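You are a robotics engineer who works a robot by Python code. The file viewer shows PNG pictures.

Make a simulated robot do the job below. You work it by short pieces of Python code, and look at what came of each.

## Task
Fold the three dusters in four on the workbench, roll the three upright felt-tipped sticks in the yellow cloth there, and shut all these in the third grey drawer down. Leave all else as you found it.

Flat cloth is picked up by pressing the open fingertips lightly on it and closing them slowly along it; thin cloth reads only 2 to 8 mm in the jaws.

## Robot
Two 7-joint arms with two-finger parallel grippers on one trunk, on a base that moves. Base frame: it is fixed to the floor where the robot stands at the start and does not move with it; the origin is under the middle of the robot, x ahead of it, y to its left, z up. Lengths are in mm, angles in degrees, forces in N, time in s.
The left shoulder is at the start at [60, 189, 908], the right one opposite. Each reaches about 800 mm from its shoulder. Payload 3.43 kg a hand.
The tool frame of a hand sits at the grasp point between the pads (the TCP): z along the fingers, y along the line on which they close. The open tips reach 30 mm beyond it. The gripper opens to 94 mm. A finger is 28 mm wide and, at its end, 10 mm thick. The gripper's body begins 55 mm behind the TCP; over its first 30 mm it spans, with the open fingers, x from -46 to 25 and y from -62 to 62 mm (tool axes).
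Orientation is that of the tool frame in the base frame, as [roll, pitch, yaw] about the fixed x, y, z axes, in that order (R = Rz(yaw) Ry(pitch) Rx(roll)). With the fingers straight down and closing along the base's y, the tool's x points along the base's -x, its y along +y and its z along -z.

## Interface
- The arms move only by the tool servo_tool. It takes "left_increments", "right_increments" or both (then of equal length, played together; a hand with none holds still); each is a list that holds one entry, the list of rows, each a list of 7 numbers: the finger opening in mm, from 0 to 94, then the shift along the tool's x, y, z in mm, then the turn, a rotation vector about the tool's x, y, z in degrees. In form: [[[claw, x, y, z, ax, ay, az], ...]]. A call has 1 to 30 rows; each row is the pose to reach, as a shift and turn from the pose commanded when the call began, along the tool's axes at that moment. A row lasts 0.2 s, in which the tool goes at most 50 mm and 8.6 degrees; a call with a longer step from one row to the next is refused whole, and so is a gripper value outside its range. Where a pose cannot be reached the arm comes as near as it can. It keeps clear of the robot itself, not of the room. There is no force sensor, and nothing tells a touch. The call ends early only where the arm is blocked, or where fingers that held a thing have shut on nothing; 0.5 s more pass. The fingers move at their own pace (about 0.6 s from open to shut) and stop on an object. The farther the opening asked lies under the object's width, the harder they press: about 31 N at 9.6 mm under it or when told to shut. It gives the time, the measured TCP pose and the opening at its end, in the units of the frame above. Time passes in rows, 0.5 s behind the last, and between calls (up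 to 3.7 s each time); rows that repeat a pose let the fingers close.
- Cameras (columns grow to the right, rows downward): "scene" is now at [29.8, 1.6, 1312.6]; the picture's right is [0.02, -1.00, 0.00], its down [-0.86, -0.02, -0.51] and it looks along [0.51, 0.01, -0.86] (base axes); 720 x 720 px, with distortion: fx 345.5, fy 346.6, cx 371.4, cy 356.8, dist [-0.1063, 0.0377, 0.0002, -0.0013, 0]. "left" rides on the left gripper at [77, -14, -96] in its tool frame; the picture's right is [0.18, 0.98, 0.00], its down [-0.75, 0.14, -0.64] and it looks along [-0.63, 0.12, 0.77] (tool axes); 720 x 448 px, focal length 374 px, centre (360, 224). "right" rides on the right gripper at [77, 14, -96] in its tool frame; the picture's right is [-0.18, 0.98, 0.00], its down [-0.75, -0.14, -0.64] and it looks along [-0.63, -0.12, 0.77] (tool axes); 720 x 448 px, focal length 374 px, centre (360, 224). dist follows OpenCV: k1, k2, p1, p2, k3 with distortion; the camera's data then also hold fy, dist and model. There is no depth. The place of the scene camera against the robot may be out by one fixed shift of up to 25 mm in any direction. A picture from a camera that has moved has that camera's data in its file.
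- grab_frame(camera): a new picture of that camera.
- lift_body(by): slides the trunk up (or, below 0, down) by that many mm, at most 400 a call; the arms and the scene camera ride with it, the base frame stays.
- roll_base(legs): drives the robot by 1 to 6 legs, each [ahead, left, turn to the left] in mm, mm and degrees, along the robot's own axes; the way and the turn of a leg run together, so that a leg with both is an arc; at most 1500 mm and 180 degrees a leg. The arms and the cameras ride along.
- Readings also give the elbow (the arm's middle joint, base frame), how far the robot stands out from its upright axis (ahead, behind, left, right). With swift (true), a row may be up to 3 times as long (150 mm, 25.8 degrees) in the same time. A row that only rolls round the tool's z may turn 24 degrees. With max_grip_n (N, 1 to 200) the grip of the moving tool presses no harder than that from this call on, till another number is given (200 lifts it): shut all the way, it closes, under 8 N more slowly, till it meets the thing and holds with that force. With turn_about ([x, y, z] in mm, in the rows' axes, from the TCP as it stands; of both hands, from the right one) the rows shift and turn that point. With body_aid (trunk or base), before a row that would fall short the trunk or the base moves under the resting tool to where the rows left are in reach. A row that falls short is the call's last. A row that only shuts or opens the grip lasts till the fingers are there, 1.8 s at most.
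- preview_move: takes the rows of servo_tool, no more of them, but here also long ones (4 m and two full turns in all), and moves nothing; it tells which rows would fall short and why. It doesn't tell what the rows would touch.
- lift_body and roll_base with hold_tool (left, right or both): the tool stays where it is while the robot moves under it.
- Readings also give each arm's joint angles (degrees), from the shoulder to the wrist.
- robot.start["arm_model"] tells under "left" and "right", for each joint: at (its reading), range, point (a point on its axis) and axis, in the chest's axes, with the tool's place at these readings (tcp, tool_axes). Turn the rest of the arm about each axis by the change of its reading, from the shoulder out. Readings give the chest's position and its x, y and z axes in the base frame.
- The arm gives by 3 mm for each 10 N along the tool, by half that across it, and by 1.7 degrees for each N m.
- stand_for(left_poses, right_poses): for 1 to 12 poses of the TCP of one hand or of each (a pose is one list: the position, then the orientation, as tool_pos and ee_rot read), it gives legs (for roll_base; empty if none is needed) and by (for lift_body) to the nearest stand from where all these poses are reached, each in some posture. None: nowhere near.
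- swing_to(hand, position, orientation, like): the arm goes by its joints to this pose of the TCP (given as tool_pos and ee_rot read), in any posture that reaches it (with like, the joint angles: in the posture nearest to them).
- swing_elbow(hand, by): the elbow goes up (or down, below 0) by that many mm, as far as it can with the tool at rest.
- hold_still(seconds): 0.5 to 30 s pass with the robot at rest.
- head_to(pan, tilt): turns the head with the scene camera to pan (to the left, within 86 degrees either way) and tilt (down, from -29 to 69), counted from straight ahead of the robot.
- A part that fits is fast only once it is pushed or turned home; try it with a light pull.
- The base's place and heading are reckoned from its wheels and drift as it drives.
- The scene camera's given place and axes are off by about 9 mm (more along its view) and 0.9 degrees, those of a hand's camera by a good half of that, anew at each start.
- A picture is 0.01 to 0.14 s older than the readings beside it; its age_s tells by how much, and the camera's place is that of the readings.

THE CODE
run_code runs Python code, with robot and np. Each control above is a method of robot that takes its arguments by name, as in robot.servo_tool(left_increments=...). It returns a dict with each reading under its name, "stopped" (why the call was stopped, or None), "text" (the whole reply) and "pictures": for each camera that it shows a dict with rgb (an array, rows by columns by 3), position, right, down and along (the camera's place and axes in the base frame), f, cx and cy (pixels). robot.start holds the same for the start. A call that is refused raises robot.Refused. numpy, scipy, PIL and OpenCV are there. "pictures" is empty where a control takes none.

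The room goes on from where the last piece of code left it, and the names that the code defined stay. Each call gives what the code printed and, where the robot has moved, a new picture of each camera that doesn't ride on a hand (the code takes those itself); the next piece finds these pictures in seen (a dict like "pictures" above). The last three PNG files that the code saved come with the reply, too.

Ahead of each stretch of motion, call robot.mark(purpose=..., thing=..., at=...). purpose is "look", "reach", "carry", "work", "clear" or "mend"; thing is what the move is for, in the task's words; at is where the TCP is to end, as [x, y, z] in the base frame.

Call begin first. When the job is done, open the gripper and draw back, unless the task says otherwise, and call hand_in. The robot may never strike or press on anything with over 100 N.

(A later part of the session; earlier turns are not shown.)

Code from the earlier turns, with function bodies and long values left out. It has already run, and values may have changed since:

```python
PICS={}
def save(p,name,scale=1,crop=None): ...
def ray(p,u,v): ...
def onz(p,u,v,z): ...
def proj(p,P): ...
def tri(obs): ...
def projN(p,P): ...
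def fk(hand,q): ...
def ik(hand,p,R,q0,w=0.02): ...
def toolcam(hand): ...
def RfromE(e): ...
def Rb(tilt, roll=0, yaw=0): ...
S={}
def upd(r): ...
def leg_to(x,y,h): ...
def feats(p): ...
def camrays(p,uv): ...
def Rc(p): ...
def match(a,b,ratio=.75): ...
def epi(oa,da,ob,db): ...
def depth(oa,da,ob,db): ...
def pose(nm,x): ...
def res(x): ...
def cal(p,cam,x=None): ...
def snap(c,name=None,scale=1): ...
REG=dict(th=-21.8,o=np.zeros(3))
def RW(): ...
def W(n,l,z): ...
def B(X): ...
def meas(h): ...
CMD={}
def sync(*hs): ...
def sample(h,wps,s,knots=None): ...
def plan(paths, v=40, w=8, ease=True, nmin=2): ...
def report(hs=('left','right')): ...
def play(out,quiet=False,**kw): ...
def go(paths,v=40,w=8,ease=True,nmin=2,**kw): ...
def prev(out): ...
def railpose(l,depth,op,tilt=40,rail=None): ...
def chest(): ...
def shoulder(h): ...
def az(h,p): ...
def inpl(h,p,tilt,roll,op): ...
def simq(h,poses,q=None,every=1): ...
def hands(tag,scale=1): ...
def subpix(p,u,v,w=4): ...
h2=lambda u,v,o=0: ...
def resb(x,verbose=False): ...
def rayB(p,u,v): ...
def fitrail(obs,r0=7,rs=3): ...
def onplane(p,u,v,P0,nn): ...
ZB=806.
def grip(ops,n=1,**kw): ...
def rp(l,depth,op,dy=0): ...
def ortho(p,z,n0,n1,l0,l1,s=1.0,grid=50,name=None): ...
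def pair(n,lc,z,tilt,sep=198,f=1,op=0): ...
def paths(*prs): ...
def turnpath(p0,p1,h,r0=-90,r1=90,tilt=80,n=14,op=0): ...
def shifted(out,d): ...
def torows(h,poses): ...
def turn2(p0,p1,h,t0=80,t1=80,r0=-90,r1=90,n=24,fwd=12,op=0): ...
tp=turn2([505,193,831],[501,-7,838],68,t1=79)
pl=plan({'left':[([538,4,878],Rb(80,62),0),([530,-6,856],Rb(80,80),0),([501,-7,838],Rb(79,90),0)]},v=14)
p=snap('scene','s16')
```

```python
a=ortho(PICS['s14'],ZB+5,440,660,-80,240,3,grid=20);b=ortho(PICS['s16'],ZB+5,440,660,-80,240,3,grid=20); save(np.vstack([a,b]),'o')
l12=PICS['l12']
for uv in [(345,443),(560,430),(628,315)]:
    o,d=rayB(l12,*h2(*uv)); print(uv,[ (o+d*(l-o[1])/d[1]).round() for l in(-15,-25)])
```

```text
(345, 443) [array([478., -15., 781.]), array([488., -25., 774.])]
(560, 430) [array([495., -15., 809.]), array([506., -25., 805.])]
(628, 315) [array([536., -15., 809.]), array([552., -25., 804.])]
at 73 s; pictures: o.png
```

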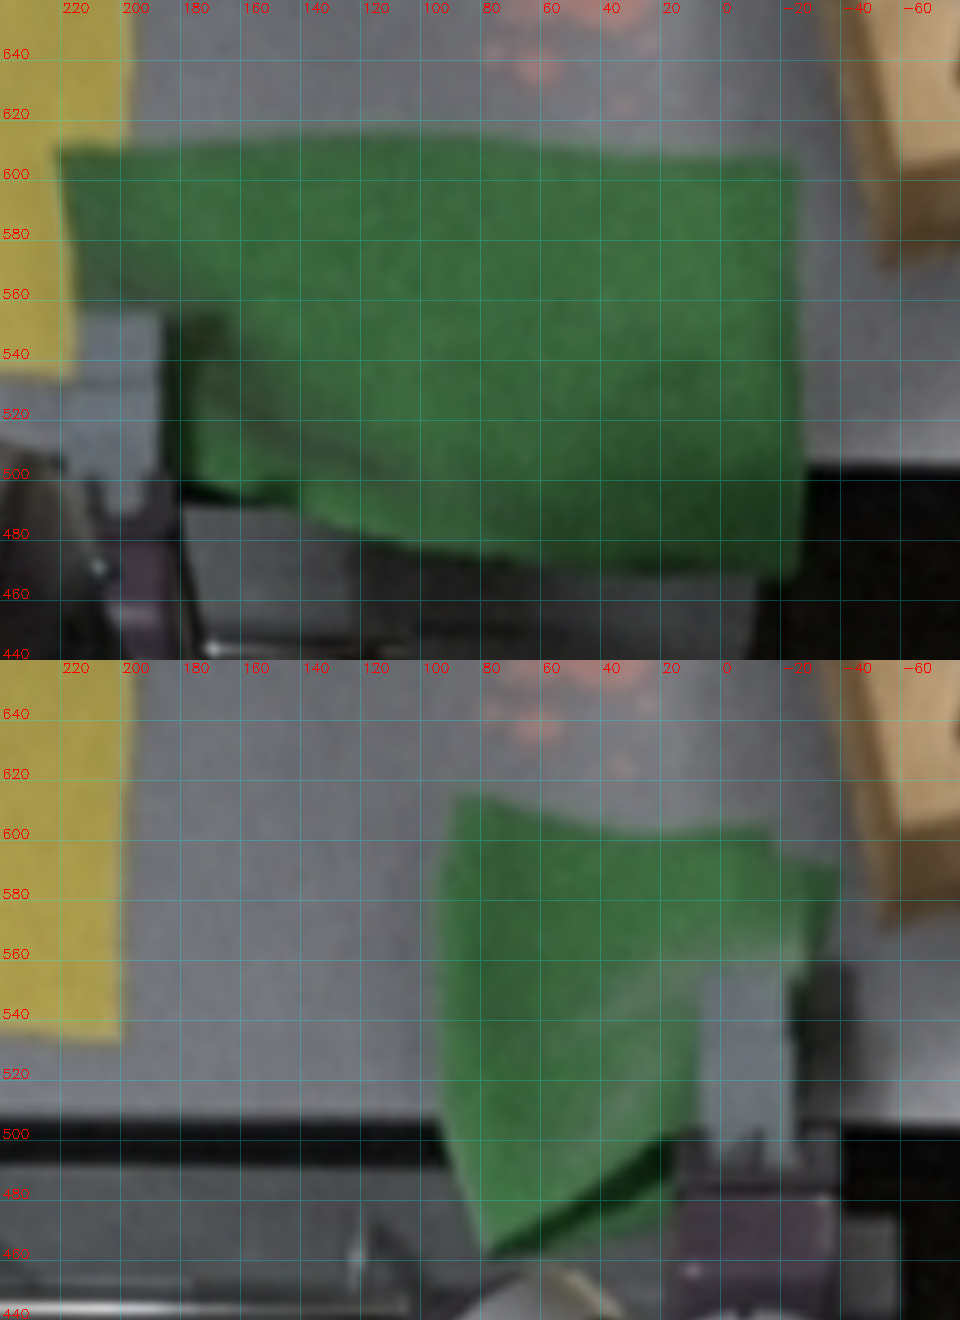

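```python
o1=[(np.array([504,0,838.]),Rb(79,88),0),(np.array([505,3,839.]),Rb(79,84),20)]
CM=CMD['left']; CMD['left']=list(o1[-1])
o2=plan({'left':[([505,2,846],Rb(78,38),24),([503,-28,858],Rb(76,25),26),([450,-30,905],Rb(70,10,-8),34)]},v=14)['left']; CMD['left']=CM
prev({'left':o1+o2})
robot.mark(purpose='clear',thing='the green duster',at=W(450,-30,905).tolist())
```

```text
every row is in reach
at 73 s; pictures: scene
```

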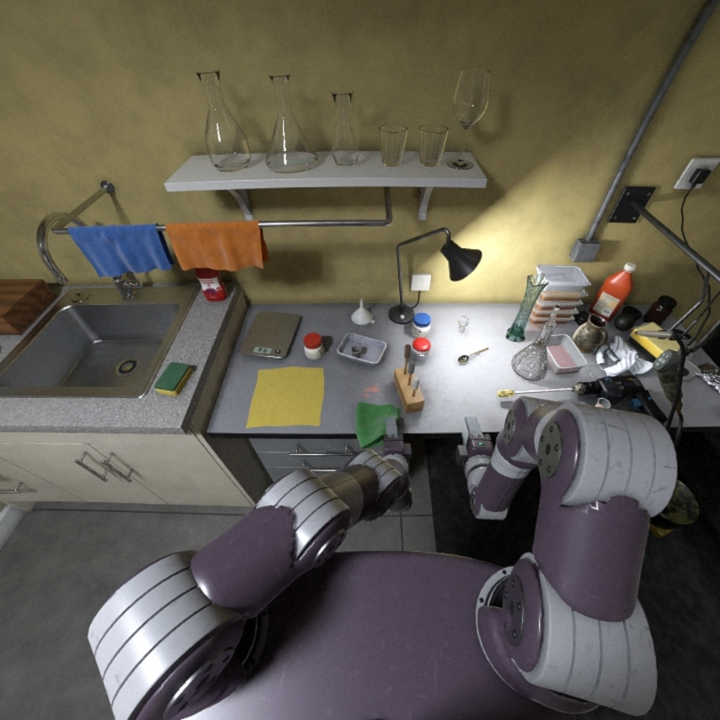

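```python
play({'left':o1+o2})
hands('13',2); p=snap('scene','s17'); ortho(p,ZB+5,440,660,-80,240,3,grid=20,name='o')
```

```text
rows 18 t 76.9
left [449.9 -30.3 907.7] err(tool) [-2.5  0.2 -1. ] rot [-0.   0.3 -0.1] open 33.6 q [-47.9, 71.6, 40.1, 65.9, 40.7, -67.8, -11.7]
at 77 s; pictures: scene, hands.png, s17.png, o.png
```

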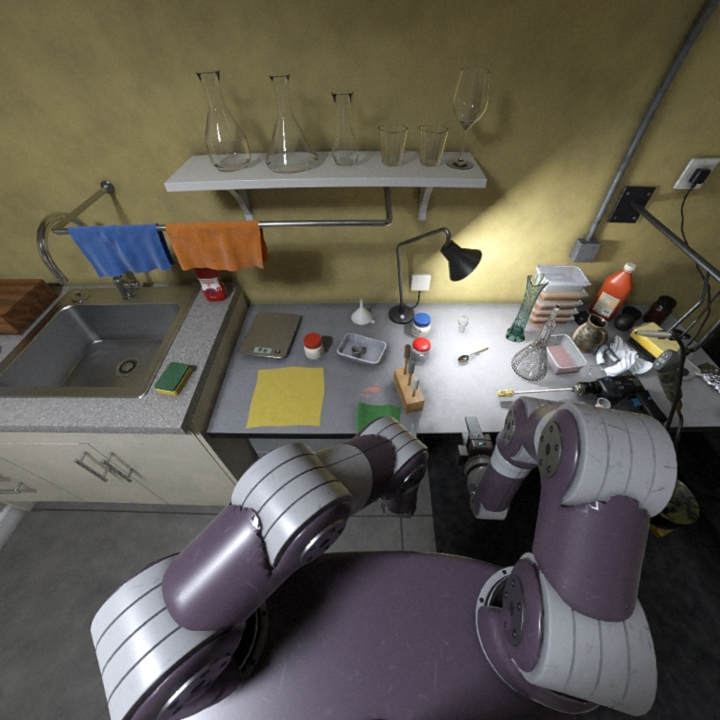

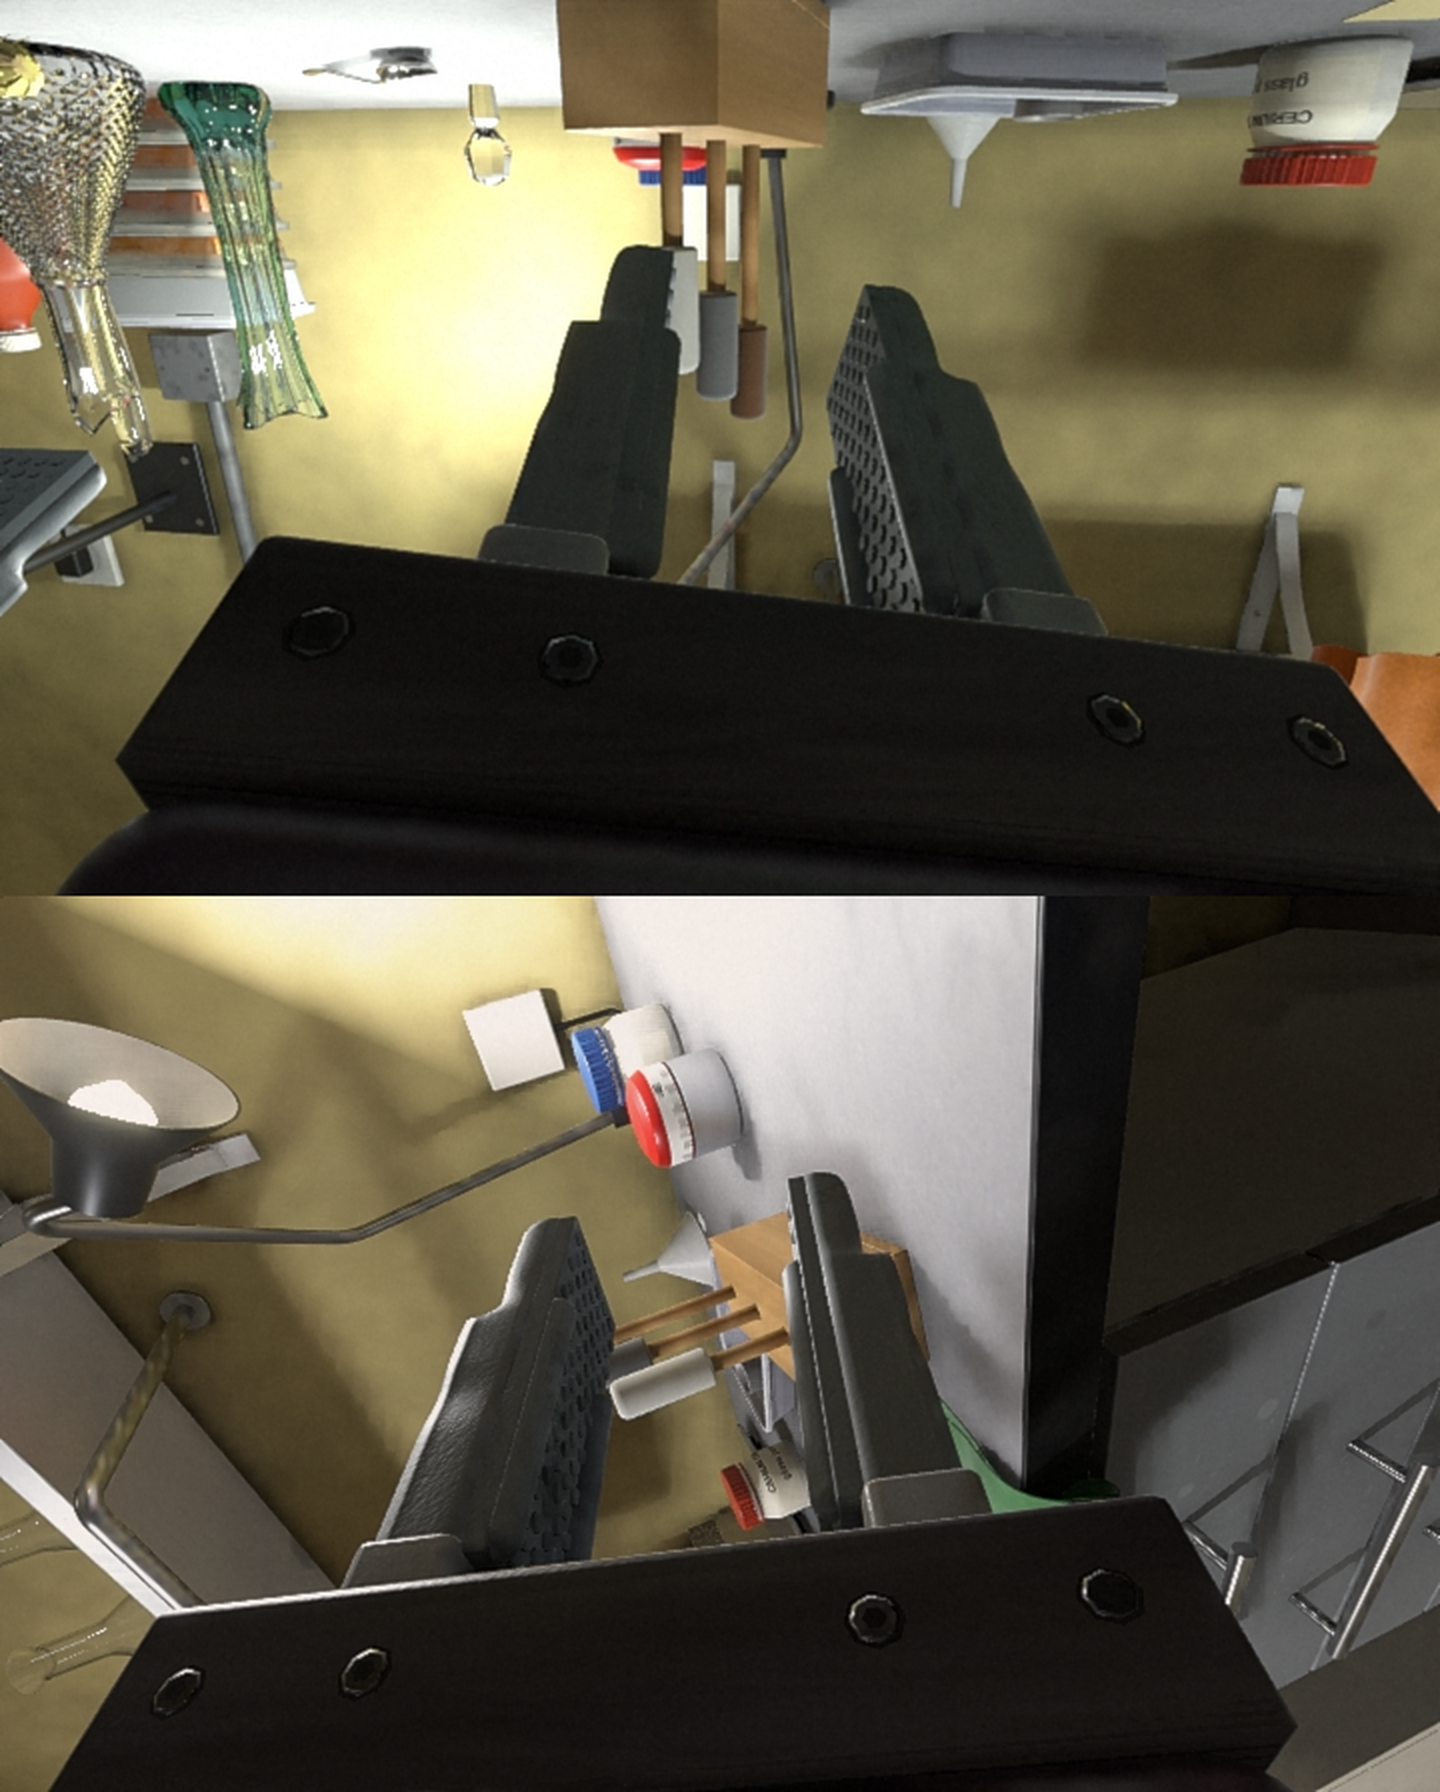

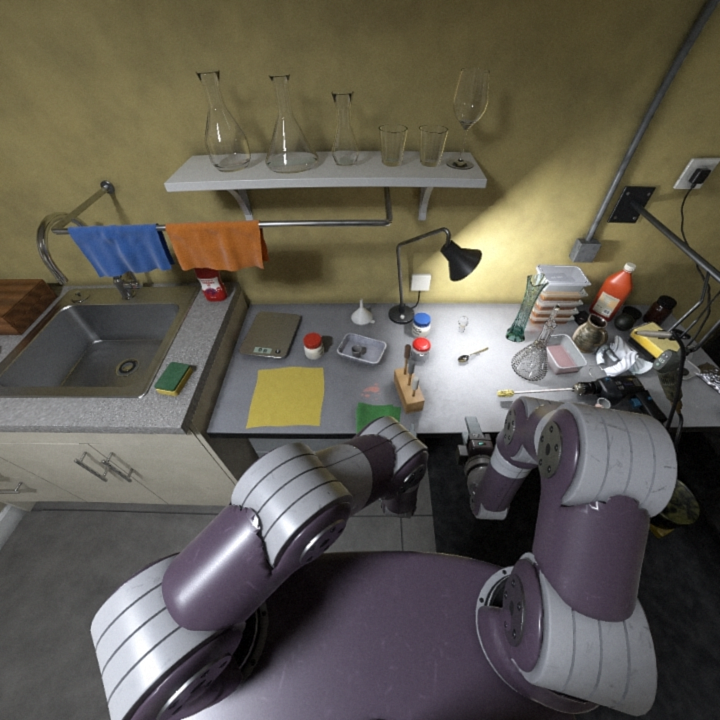

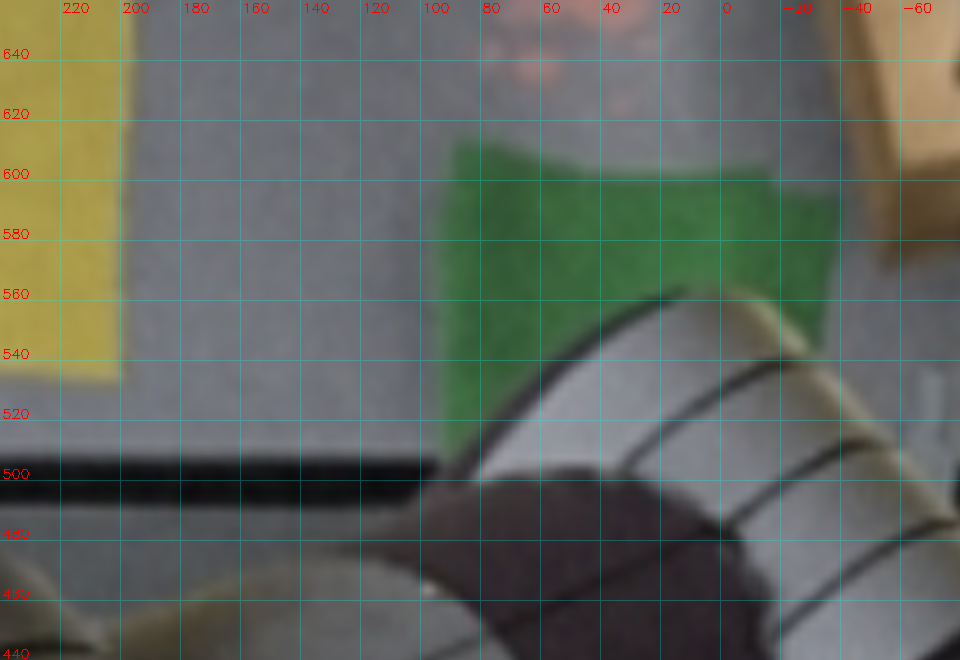

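```python
def base(): x,y,h=S['robot x, y, heading']; b=B([x,y,0]); return np.array([b[0],b[1],h-REG['th']])
print(base(),chest()[0])
b0=base(); tgt=np.array([150,420]); dz=-62
d=np.array([tgt[0]-b0[0],tgt[1]-b0[1],dz])
fl=railpose(534,-55,44); fr=railpose(336,-55,44)
pl=plan({'left':[inpl('left',[440,60,1020],55,-20,40),inpl('left',[480,130,1220],45,-60,44),inpl('left',[540,160,1360],40,-85,44),(fl[0]-d,fl[1],44)],
         'right':[inpl('right',[445,-170,1030],55,-90,44),inpl('right',[480,-100,1220],45,-90,44),inpl('right',[540,-45,1360],40,-90,44),(fr[0]-d,fr[1],44)]},v=46)
for h in pl: simq(h,pl[h],every=2)
ext={h:pl[h]+[(railpose(l,dp,44)[0]-d,fl[1],44) for dp in(0,55)] for h,l in(('left',534),('right',336))}
prev(ext)
```

```text
[-24.7  54.2  -0.2] [ -22.6   54.4 1288.4]
left 0 [448. -20. 916.] [-46  68  42  69  37 -68  -8] 0.0
left 2 [442.  24. 965.] [-36  50  48  86  20 -65   7] 0.0
left 4 [ 440.   61. 1023.] [-24  34  47 101   0 -57  21] 0.0
left 6 [ 446.   87. 1082.] [-21  22  43 110   1 -47  33] 0.0
left 8 [ 459.  108. 1143.] [-18  12  36 115   1 -32  44] 0.0
left 10 [ 476.  126. 1206.] [-15   6  27 114   0 -13  57] 0.0
left 12 [ 499.  144. 1276.] [-12   5  19 108   0   5  70] 0.0
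left 14 [ 533.  158. 1348.] [-9  9 11 95  0 25 82] 0.0
left 16 [ 571.  167. 1403.] [-10  17   4  79  -8  40 101] 0.0
left 17 [ 581.  168. 1414.] [-10  20   3  75  -9  43 105] 0.0
right 0 [ 439. -198.  931.] [ 12  46  80  63  -7 -77 -91] 0.0
right 2 [ 441. -186.  978.] [  9  29  78  78  -4 -67 -91] 0.0
right 4 [ 445. -169. 1032.] [  5  14  72  92   0 -53 -90] 0.0
right 6 [ 452. -150. 1088.] [  2   3  65 101   0 -41 -90] 0.0
right 8 [ 462. -129. 1146.] [ -1  -4  56 105   0 -26 -90] 0.0
right 10 [ 477. -105. 1207.] [ -4  -8  48 103   1  -9 -91] 0.0
right 12 [ 499.  -77. 1276.] [ -7  -4  34 100  -3   8 -87] 0.0
right 14 [ 533.  -49. 1348.] [-10   3  24  86  -1  27 -89] 0.0
right 16 [ 571.  -33. 1403.] [-14  13  16  69 -11  43 -73] 0.0
right 17 [ 581.  -30. 1414.] [-14  17  14  65 -13  46 -70] 0.0
every row is in reach
at 77 s; pictures: scene
```

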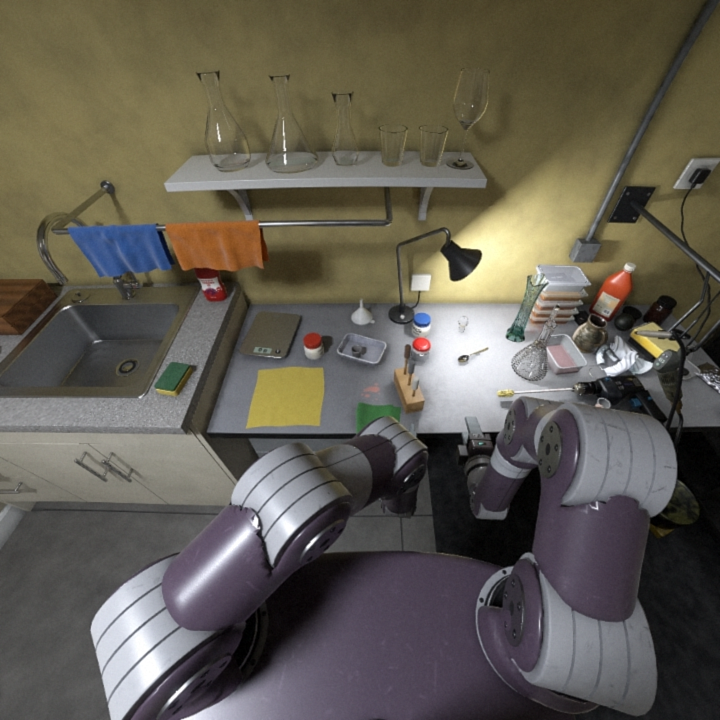

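```python
robot.mark(purpose='reach',thing='the orange duster',at=W(*fl[0]).tolist())
play(pl)
p=snap('scene','s18'); ortho(p,ZB+5,440,660,-80,240,3,grid=20,name='o')
def lift(by,**kw):
    r=upd(robot.lift_body(by=by,**kw)); extra=[l for l in r['text'].split('\n') if l.split(':')[0] not in S]
    print('lift',r['stopped'],extra,chest()[0]); sync()
def drive(*goals,**kw):
    legs=[]; keep=list(S['robot x, y, heading'])
    for n,l,hd in goals:
        g=W(n,l,0); legs.append(leg_to(g[0],g[1],REG['th']+hd)); S['robot x, y, heading']=[g[0],g[1],REG['th']+hd]
    S['robot x, y, heading']=keep
    r=upd(robot.roll_base(legs=legs,**kw)); extra=[l for l in r['text'].split('\n') if l.split(':')[0] not in S]
    print('drive',r['stopped'],extra,base()); sync()
lift(dz); report()
drive((150,420,0)); report()
hands('14',2); snap('scene','s19',2)
```

```text
rows 18 t 81.6
left [ 583.2  169.1 1415.1] err(tool) [-0.9 -2.6  0.9] rot [-0.1  0.1  0.2] open 44.8 q [-10.1, 16.5, 10.1, 70.3, -9.3, 44.0, 104.4]
right [ 580.6  -29.9 1413.9] err(tool) [0.1 0.2 0.1] rot [ 0.1  0.1 -0.1] open 44.8 q [-14.3, 17.8, 9.0, 70.2, -13.0, 44.5, -69.8]
lift None [] [ -22.2   56.1 1230.6]
left [ 583.1  168.9 1353.7] err(tool) [0. 0. 0.] rot [0. 0. 0.] open 44.8 q [-10.1, 16.2, 10.7, 69.8, -9.2, 44.1, 104.4]
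right [ 581.   -29.2 1352.1] err(tool) [0. 0. 0.] rot [0. 0. 0.] open 44.8 q [-14.3, 18.1, 8.5, 70.4, -13.1, 44.5, -69.8]
drive None [] [151.8 420.2  -0.1]
left [ 756.2  535.5 1353. ] err(tool) [0. 0. 0.] rot [0. 0. 0.] open 44.8 q [-10.2, 16.1, 10.8, 70.0, -9.3, 44.0, 104.5]
right [ 754.7  337.4 1351.7] err(tool) [0. 0. 0.] rot [0. 0. 0.] open 44.8 q [-14.3, 18.0, 8.5, 70.5, -13.1, 44.4, -69.7]
at 86 s; pictures: scene, o.png, hands.png, s19.png
```

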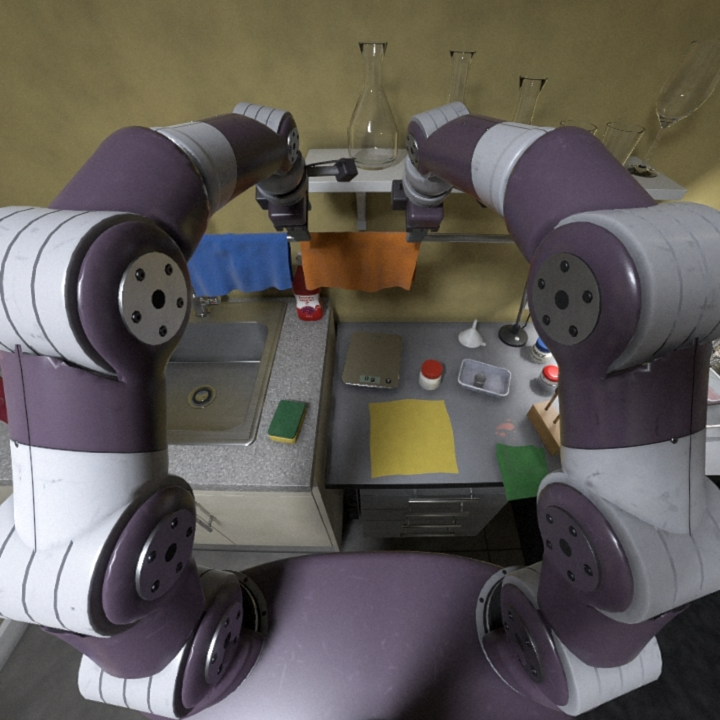

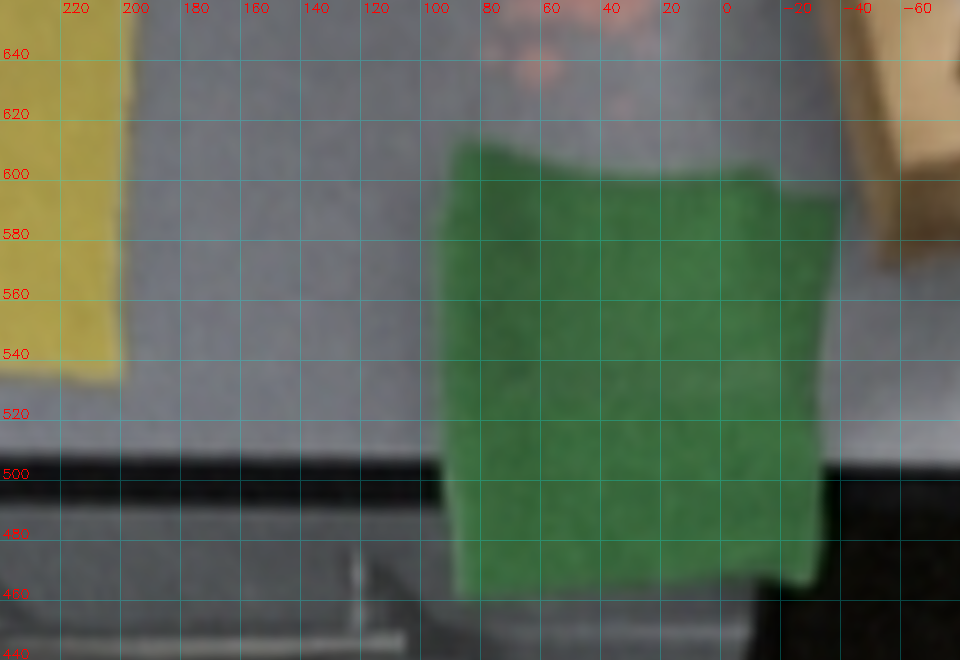

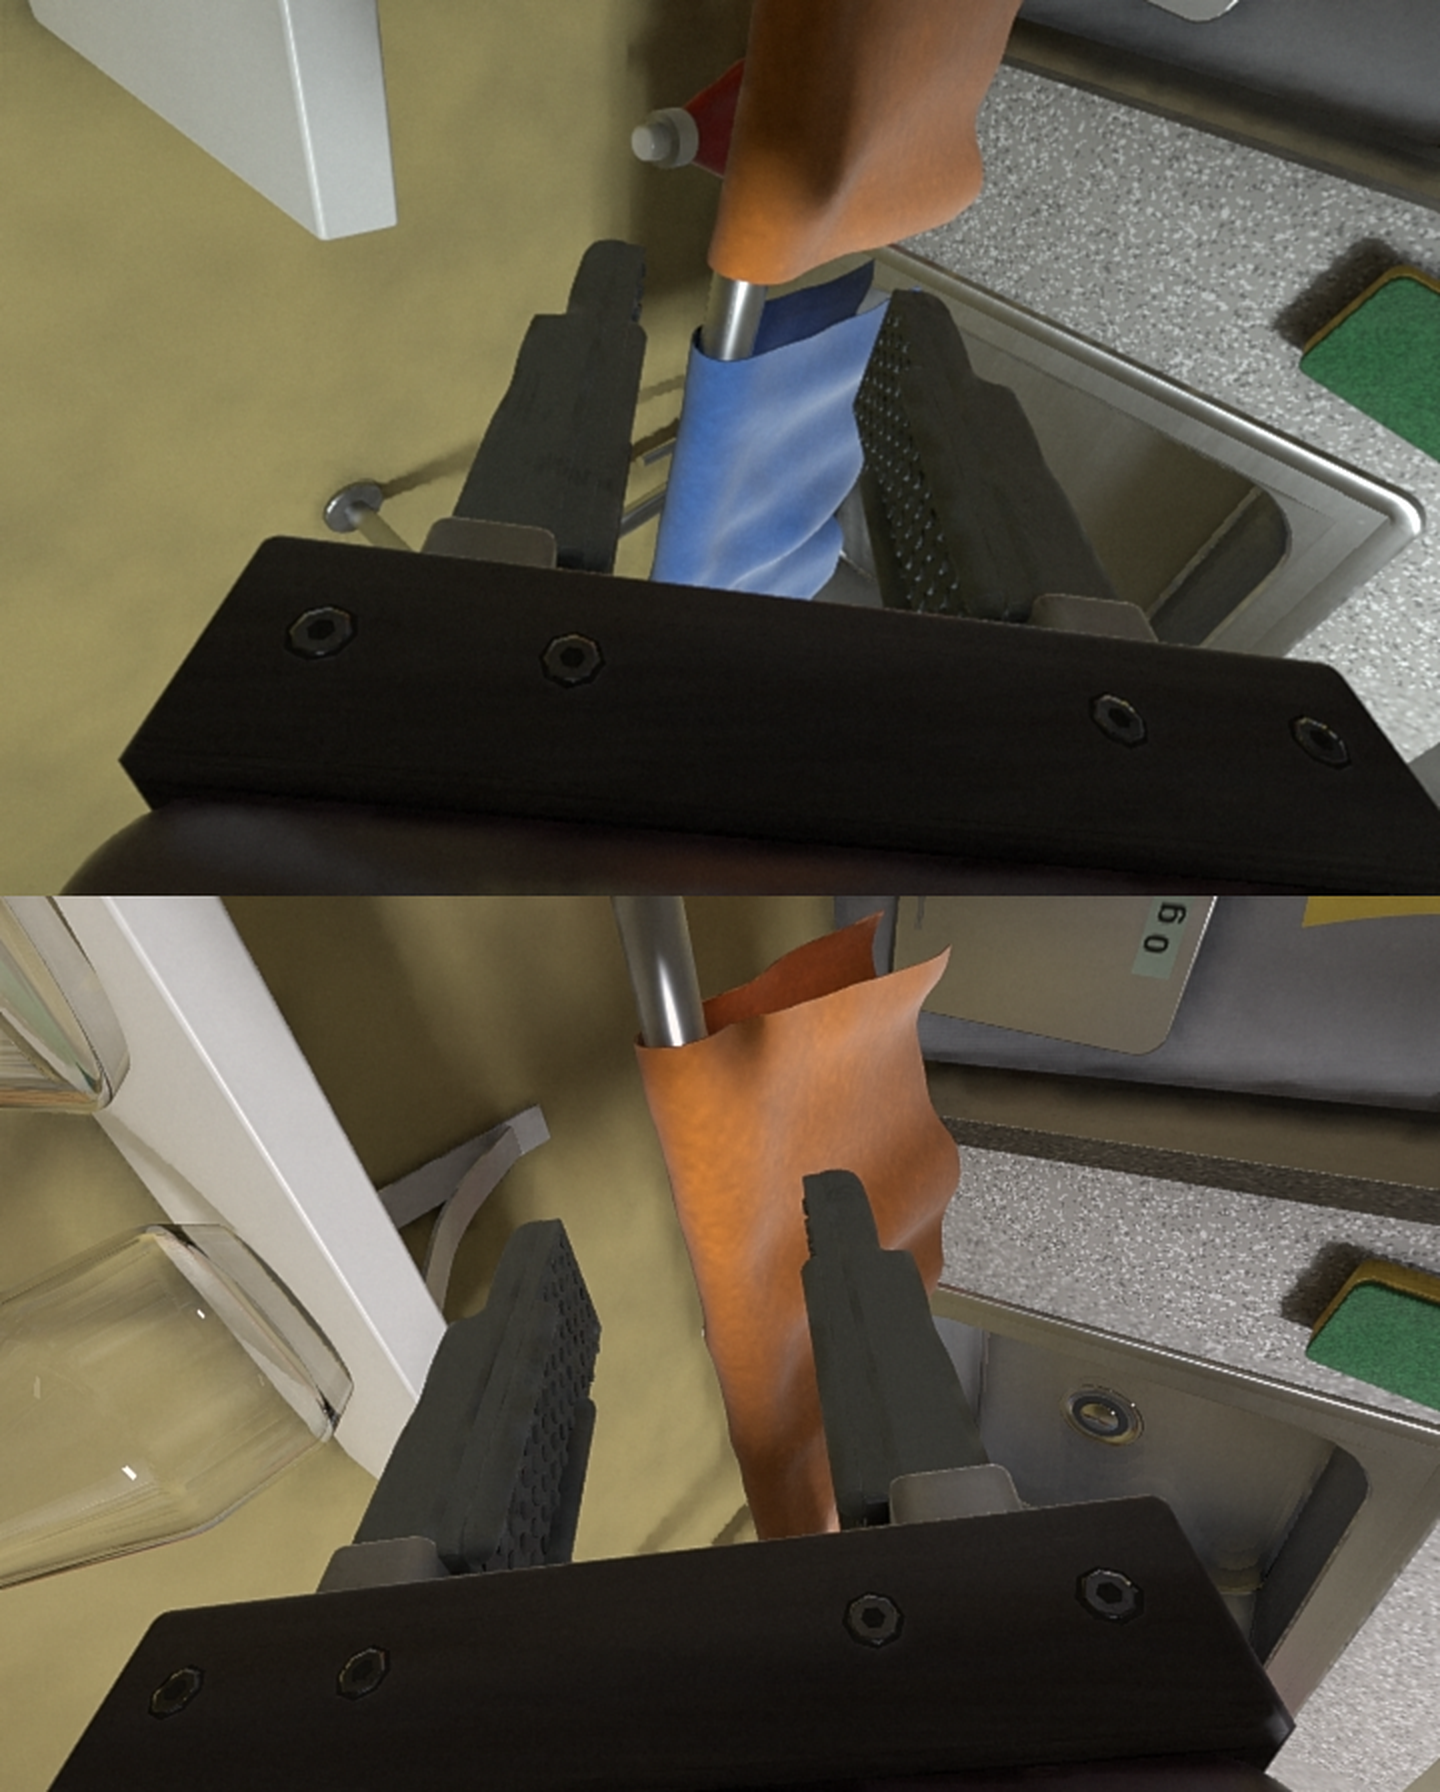

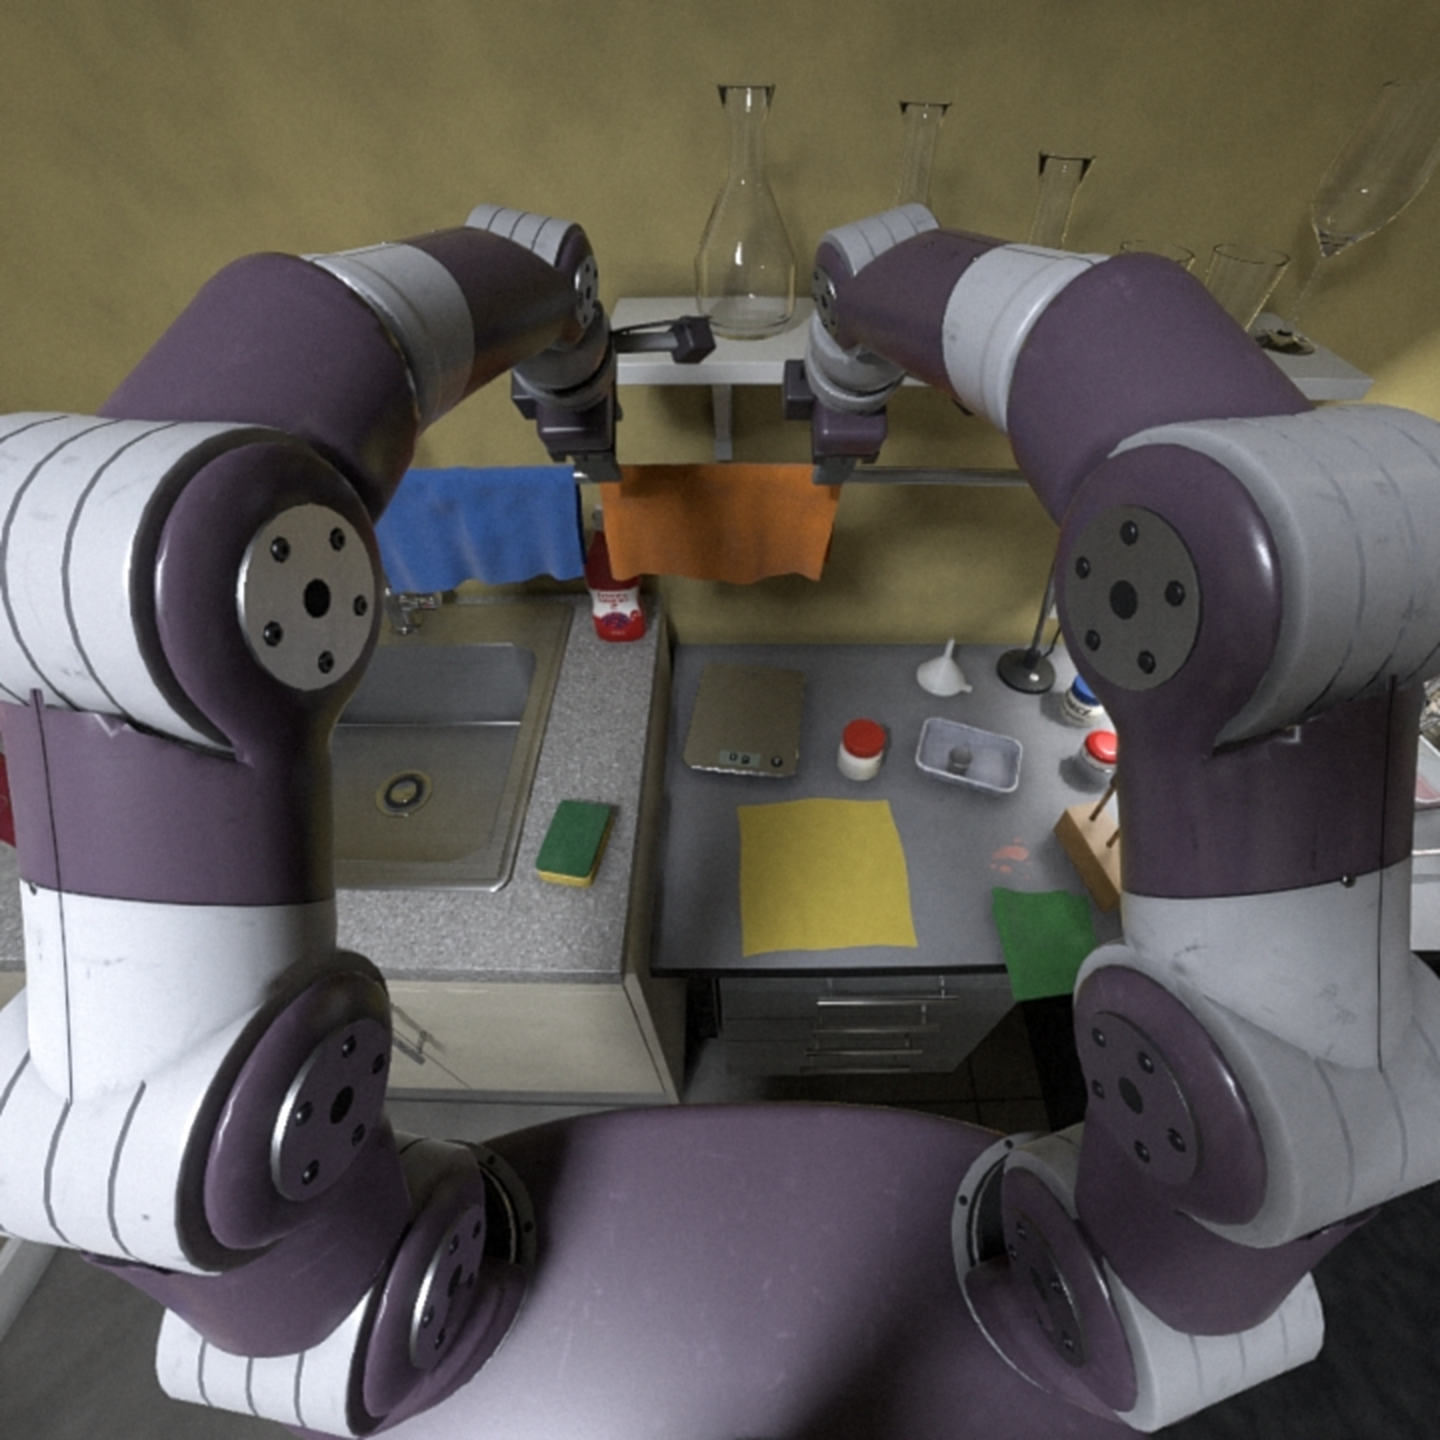

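```python
def railn(p,pairs,z=1286.5):
    out=[]
    for a,b in pairs:
        X=[onplane(p,*uv,[0,0,z],np.array([0,0,1.])) for uv in(a,b)]; out.append(((X[0][0]+X[1][0])/2,abs(X[0][0]-X[1][0])))
    return np.array(out)
print('ref L',railn(PICS['l3'],[(h2(764,277),h2(818,285)),(h2(736,385),h2(787,403))]),'ref R',railn(PICS['r3'],[(h2(686,898,896),h2(758,898,896)),(h2(702,1000,896),h2(770,995,896))]))
l,r_=PICS['l14'],PICS['r14']
print('L',railn(l,[(h2(712,282),h2(767,287)),(h2(702,335),h2(752,350))]),'R',railn(r_,[(h2(611,898,896),h2(682,898,896)),(h2(645,1040,896),h2(707,1030,896))]))
a=Rb(40,-90)[:,2]
for p,uv in[(l,h2(740,282)),(l,h2(728,360)),(r_,h2(675,1047,896))]: print(onplane(p,*uv,np.array([812,0,1287])-8*a,a))
ortho(PICS['s19'],ZB,450,900,-150,560,1.7,name='o')
save(l,'c',6,(320,110,420,200))
```

```text
ref L [[810.4  16.7]
 [810.3  18.5]] ref R [[808.8  19.6]
 [809.5  20.4]]
L [[810.8  18. ]
 [810.8  18.1]] R [[809.9  21.3]
 [810.1  21.5]]
[ 806.4  552.1 1292.7]
[ 805.4  576.3 1291.9]
[ 805.3  314.3 1291.8]
at 86 s; pictures: o.png, c.png
```

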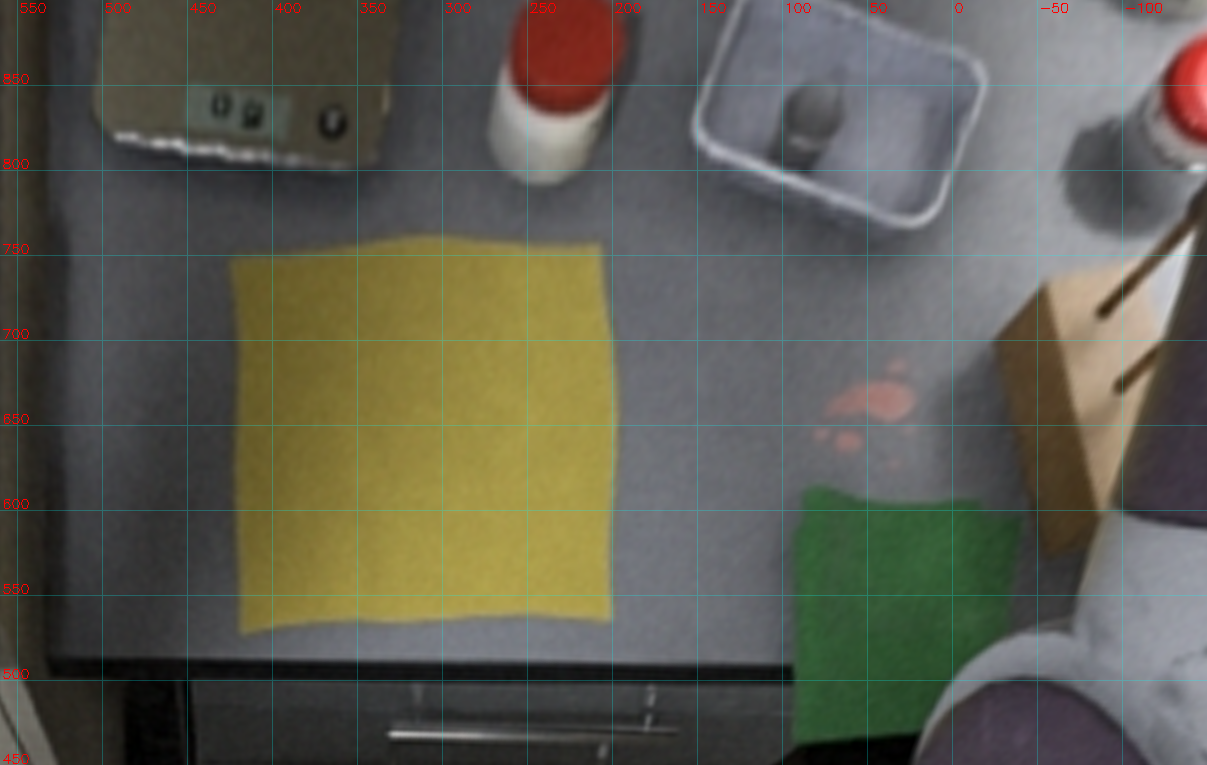

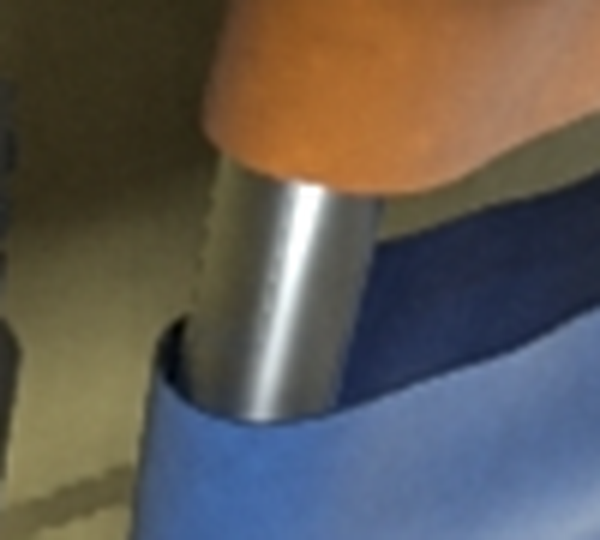

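```python
RAIL=np.array([810.,0,1286.7])
def takerail(ll,lr,name):
    robot.mark(purpose='reach',thing=name,at=W(*railpose(ll,52,44)[0]).tolist())
    if not go({'left':[rp(ll,-18,44,.5),rp(ll,53,44,.5)],'right':[rp(lr,-18,44,.3),rp(lr,53,44,.3)]},v=22): return
    grip({'left':0,'right':0},max_grip_n=9)
    for h in('left','right'):
        e=CMD[h][1].T@(meas(h)[0]-CMD[h][0])
        if not(19<S[h+'_opening']<25) or abs(e[1])>2: print('check',h); return
    robot.mark(purpose='carry',thing=name,at=W(*railpose(ll,-22,0)[0]).tolist())
    go({'left':[rp(ll,-22,0,.8)],'right':[rp(lr,-22,0,.5)]},v=6.5)
takerail(534,336,'the orange duster')
hands('15',2)
```

```text
rows 7 t 88.0
left [ 824.2  533.6 1269.1] err(tool) [ 0.4 -0.  -0.4] rot [-0.2  0.1  0.1] open 44.8 q [-9.0, 30.9, 12.2, 60.9, -9.5, 36.8, 104.5]
right [ 824.3  336.  1269.2] err(tool) [-0.   0.  -0.4] rot [ 0.1  0.  -0.1] open 44.8 q [-12.2, 33.1, 9.6, 60.8, -12.8, 37.6, -70.6]
rows 1 t 90.3
left [ 824.5  533.6 1269.3] err(tool) [ 0.4 -0.4 -0.3] rot [-0.1  0.1  0. ] open 23.2 q [-9.0, 30.9, 12.2, 60.9, -9.5, 36.8, 104.5]
right [ 825.4  336.2 1269.3] err(tool) [-0.2 -0.9  0.2] rot [ 0.1 -0.1 -0.1] open 22.8 q [-12.2, 33.3, 9.5, 60.6, -12.8, 37.7, -70.6]
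rows 14 t 94.7
left [ 775.6  533.6 1326. ] err(tool) [ 0.4  0.3 -0.2] rot [ 0.  -0.1 -0.2] open 6.8 q [-10.0, 19.5, 12.2, 68.4, -10.1, 40.7, 105.6]
right [ 775.6  335.9 1326.9] err(tool) [ 0.1 -0.  -0.9] rot [ 0.  -0.1  0.2] open 6.4 q [-13.4, 21.9, 9.4, 68.2, -12.8, 41.8, -69.9]
at 96 s; pictures: scene, hands.png
```

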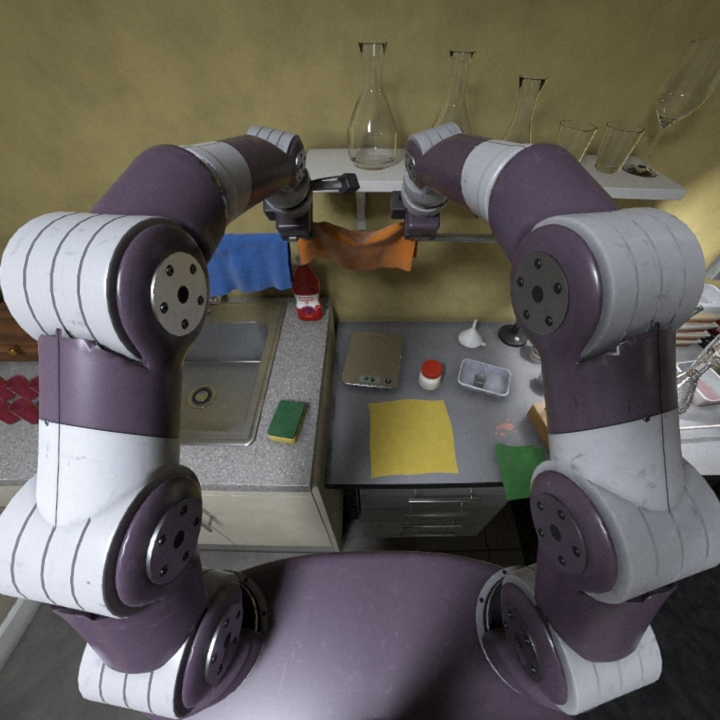

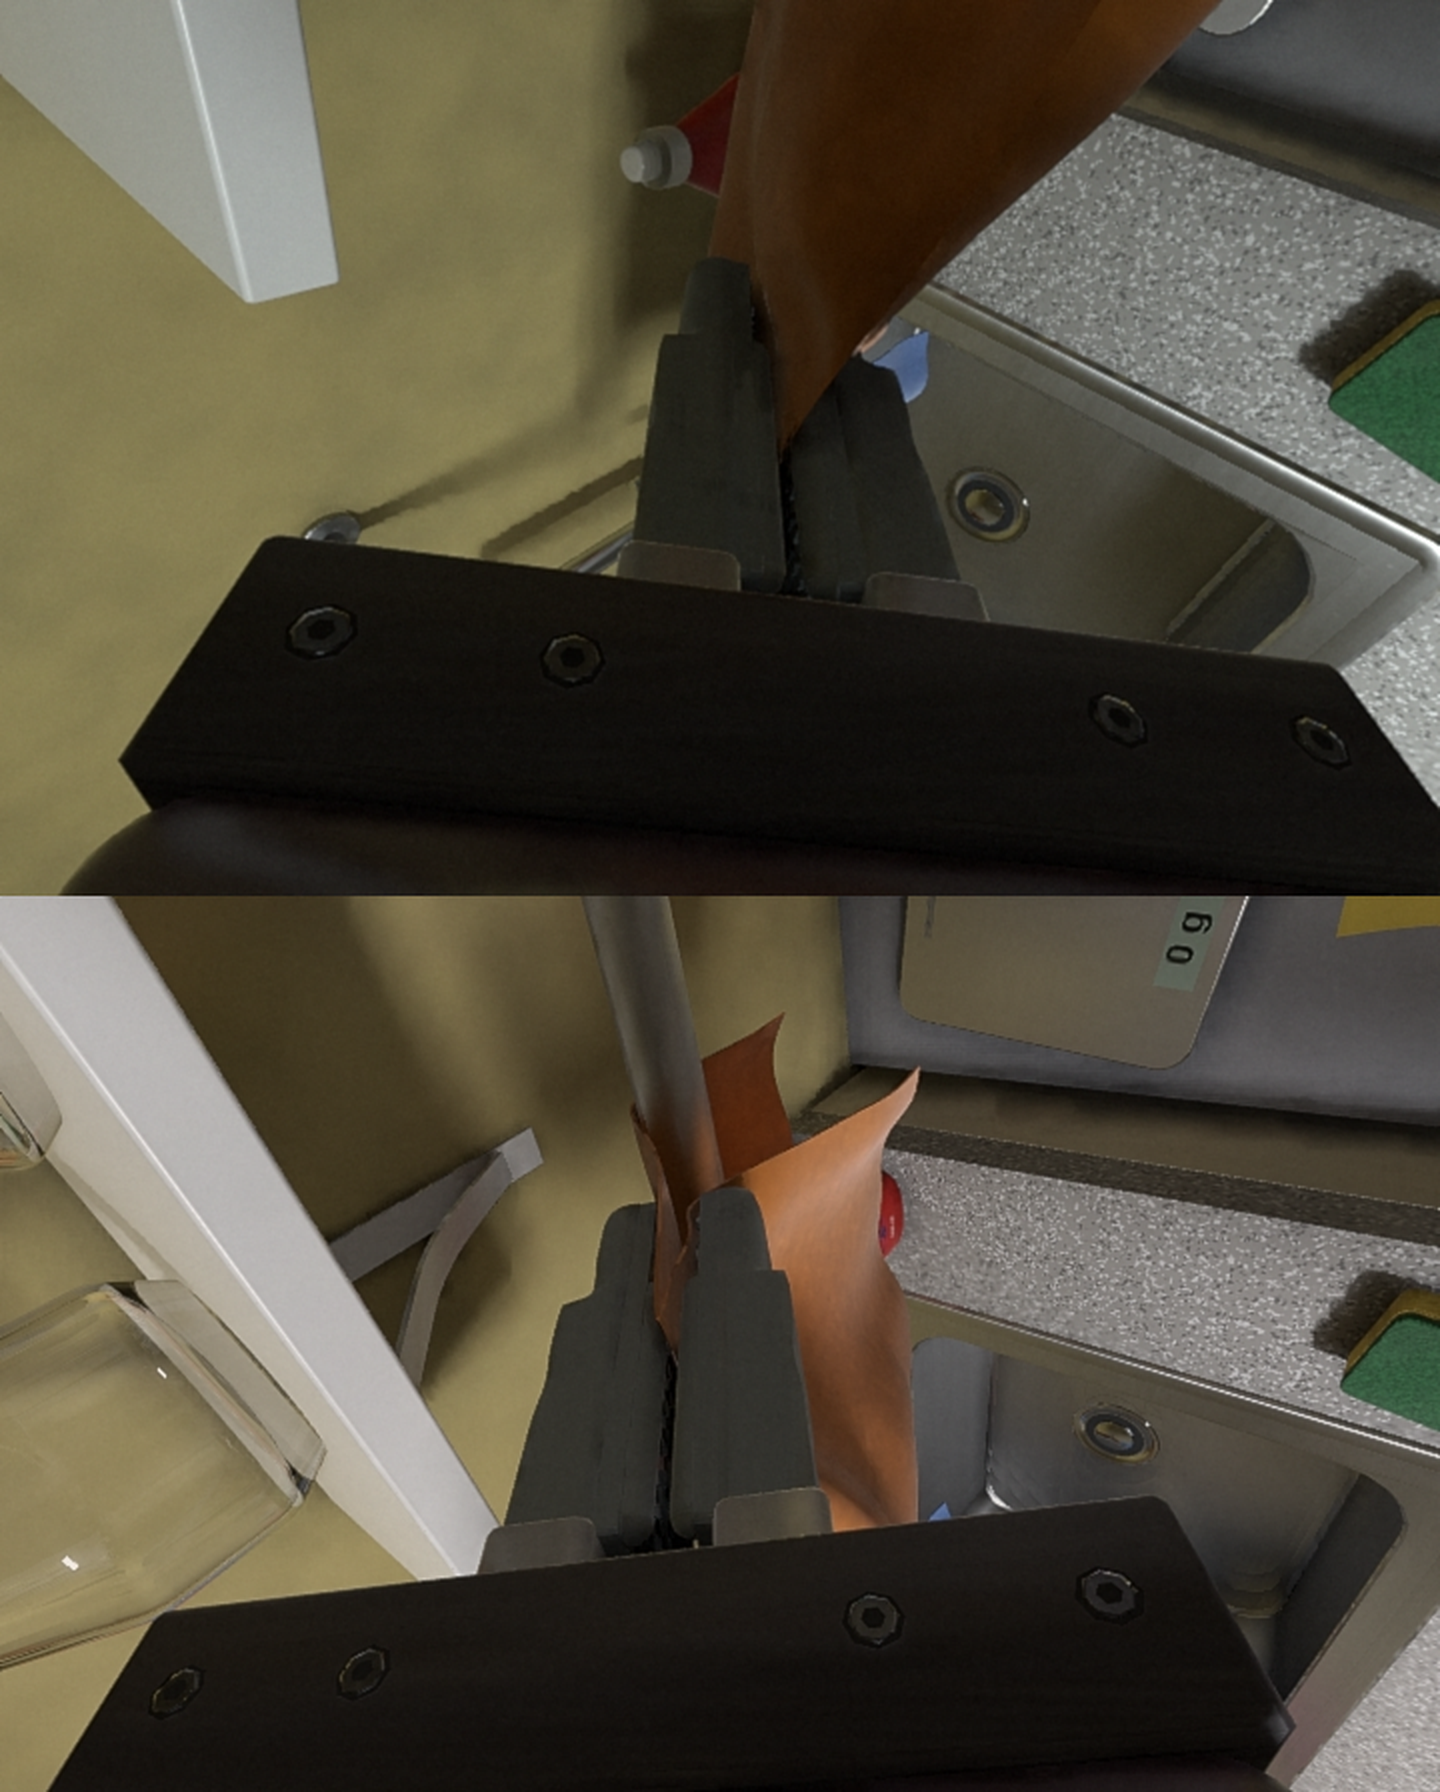

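```python
for nm,ob in {'brush tip':[('s5',1149,692),('s12',994,793),('s2',1283,1100),('s1',646,759)],'brush base':[('s5',1201,696),('s12',1027,792),('s2',1355,1109),('s1',689,744)],'chuck':[('s5',1383,711),('s12',1143,784),('s1',812,688),('s11',1222,858)],'cup':[('s12',1202,813),('s1',885,689),('s11',1288,892)]}.items():
    X,e=tri([(PICS[k],*h2(u,v)) for k,u,v in ob]); print(nm,B(X),e)
ortho(PICS['s14'],ZB,450,900,-750,50,1.7,name='o')
```

```text
brush tip [ 615.5 -333.5  839.7] [1.6 3.6 2.5 2.7]
brush base [ 615.4 -387.5  841.5] [0.9 1.7 2.8 3. ]
chuck [ 629.7 -585.7  838.1] [0.6 2.3 4.7 3.4]
cup [ 570.9 -659.3  840.5] [1.9 3.  2.5]
at 96 s; pictures: o.png
```

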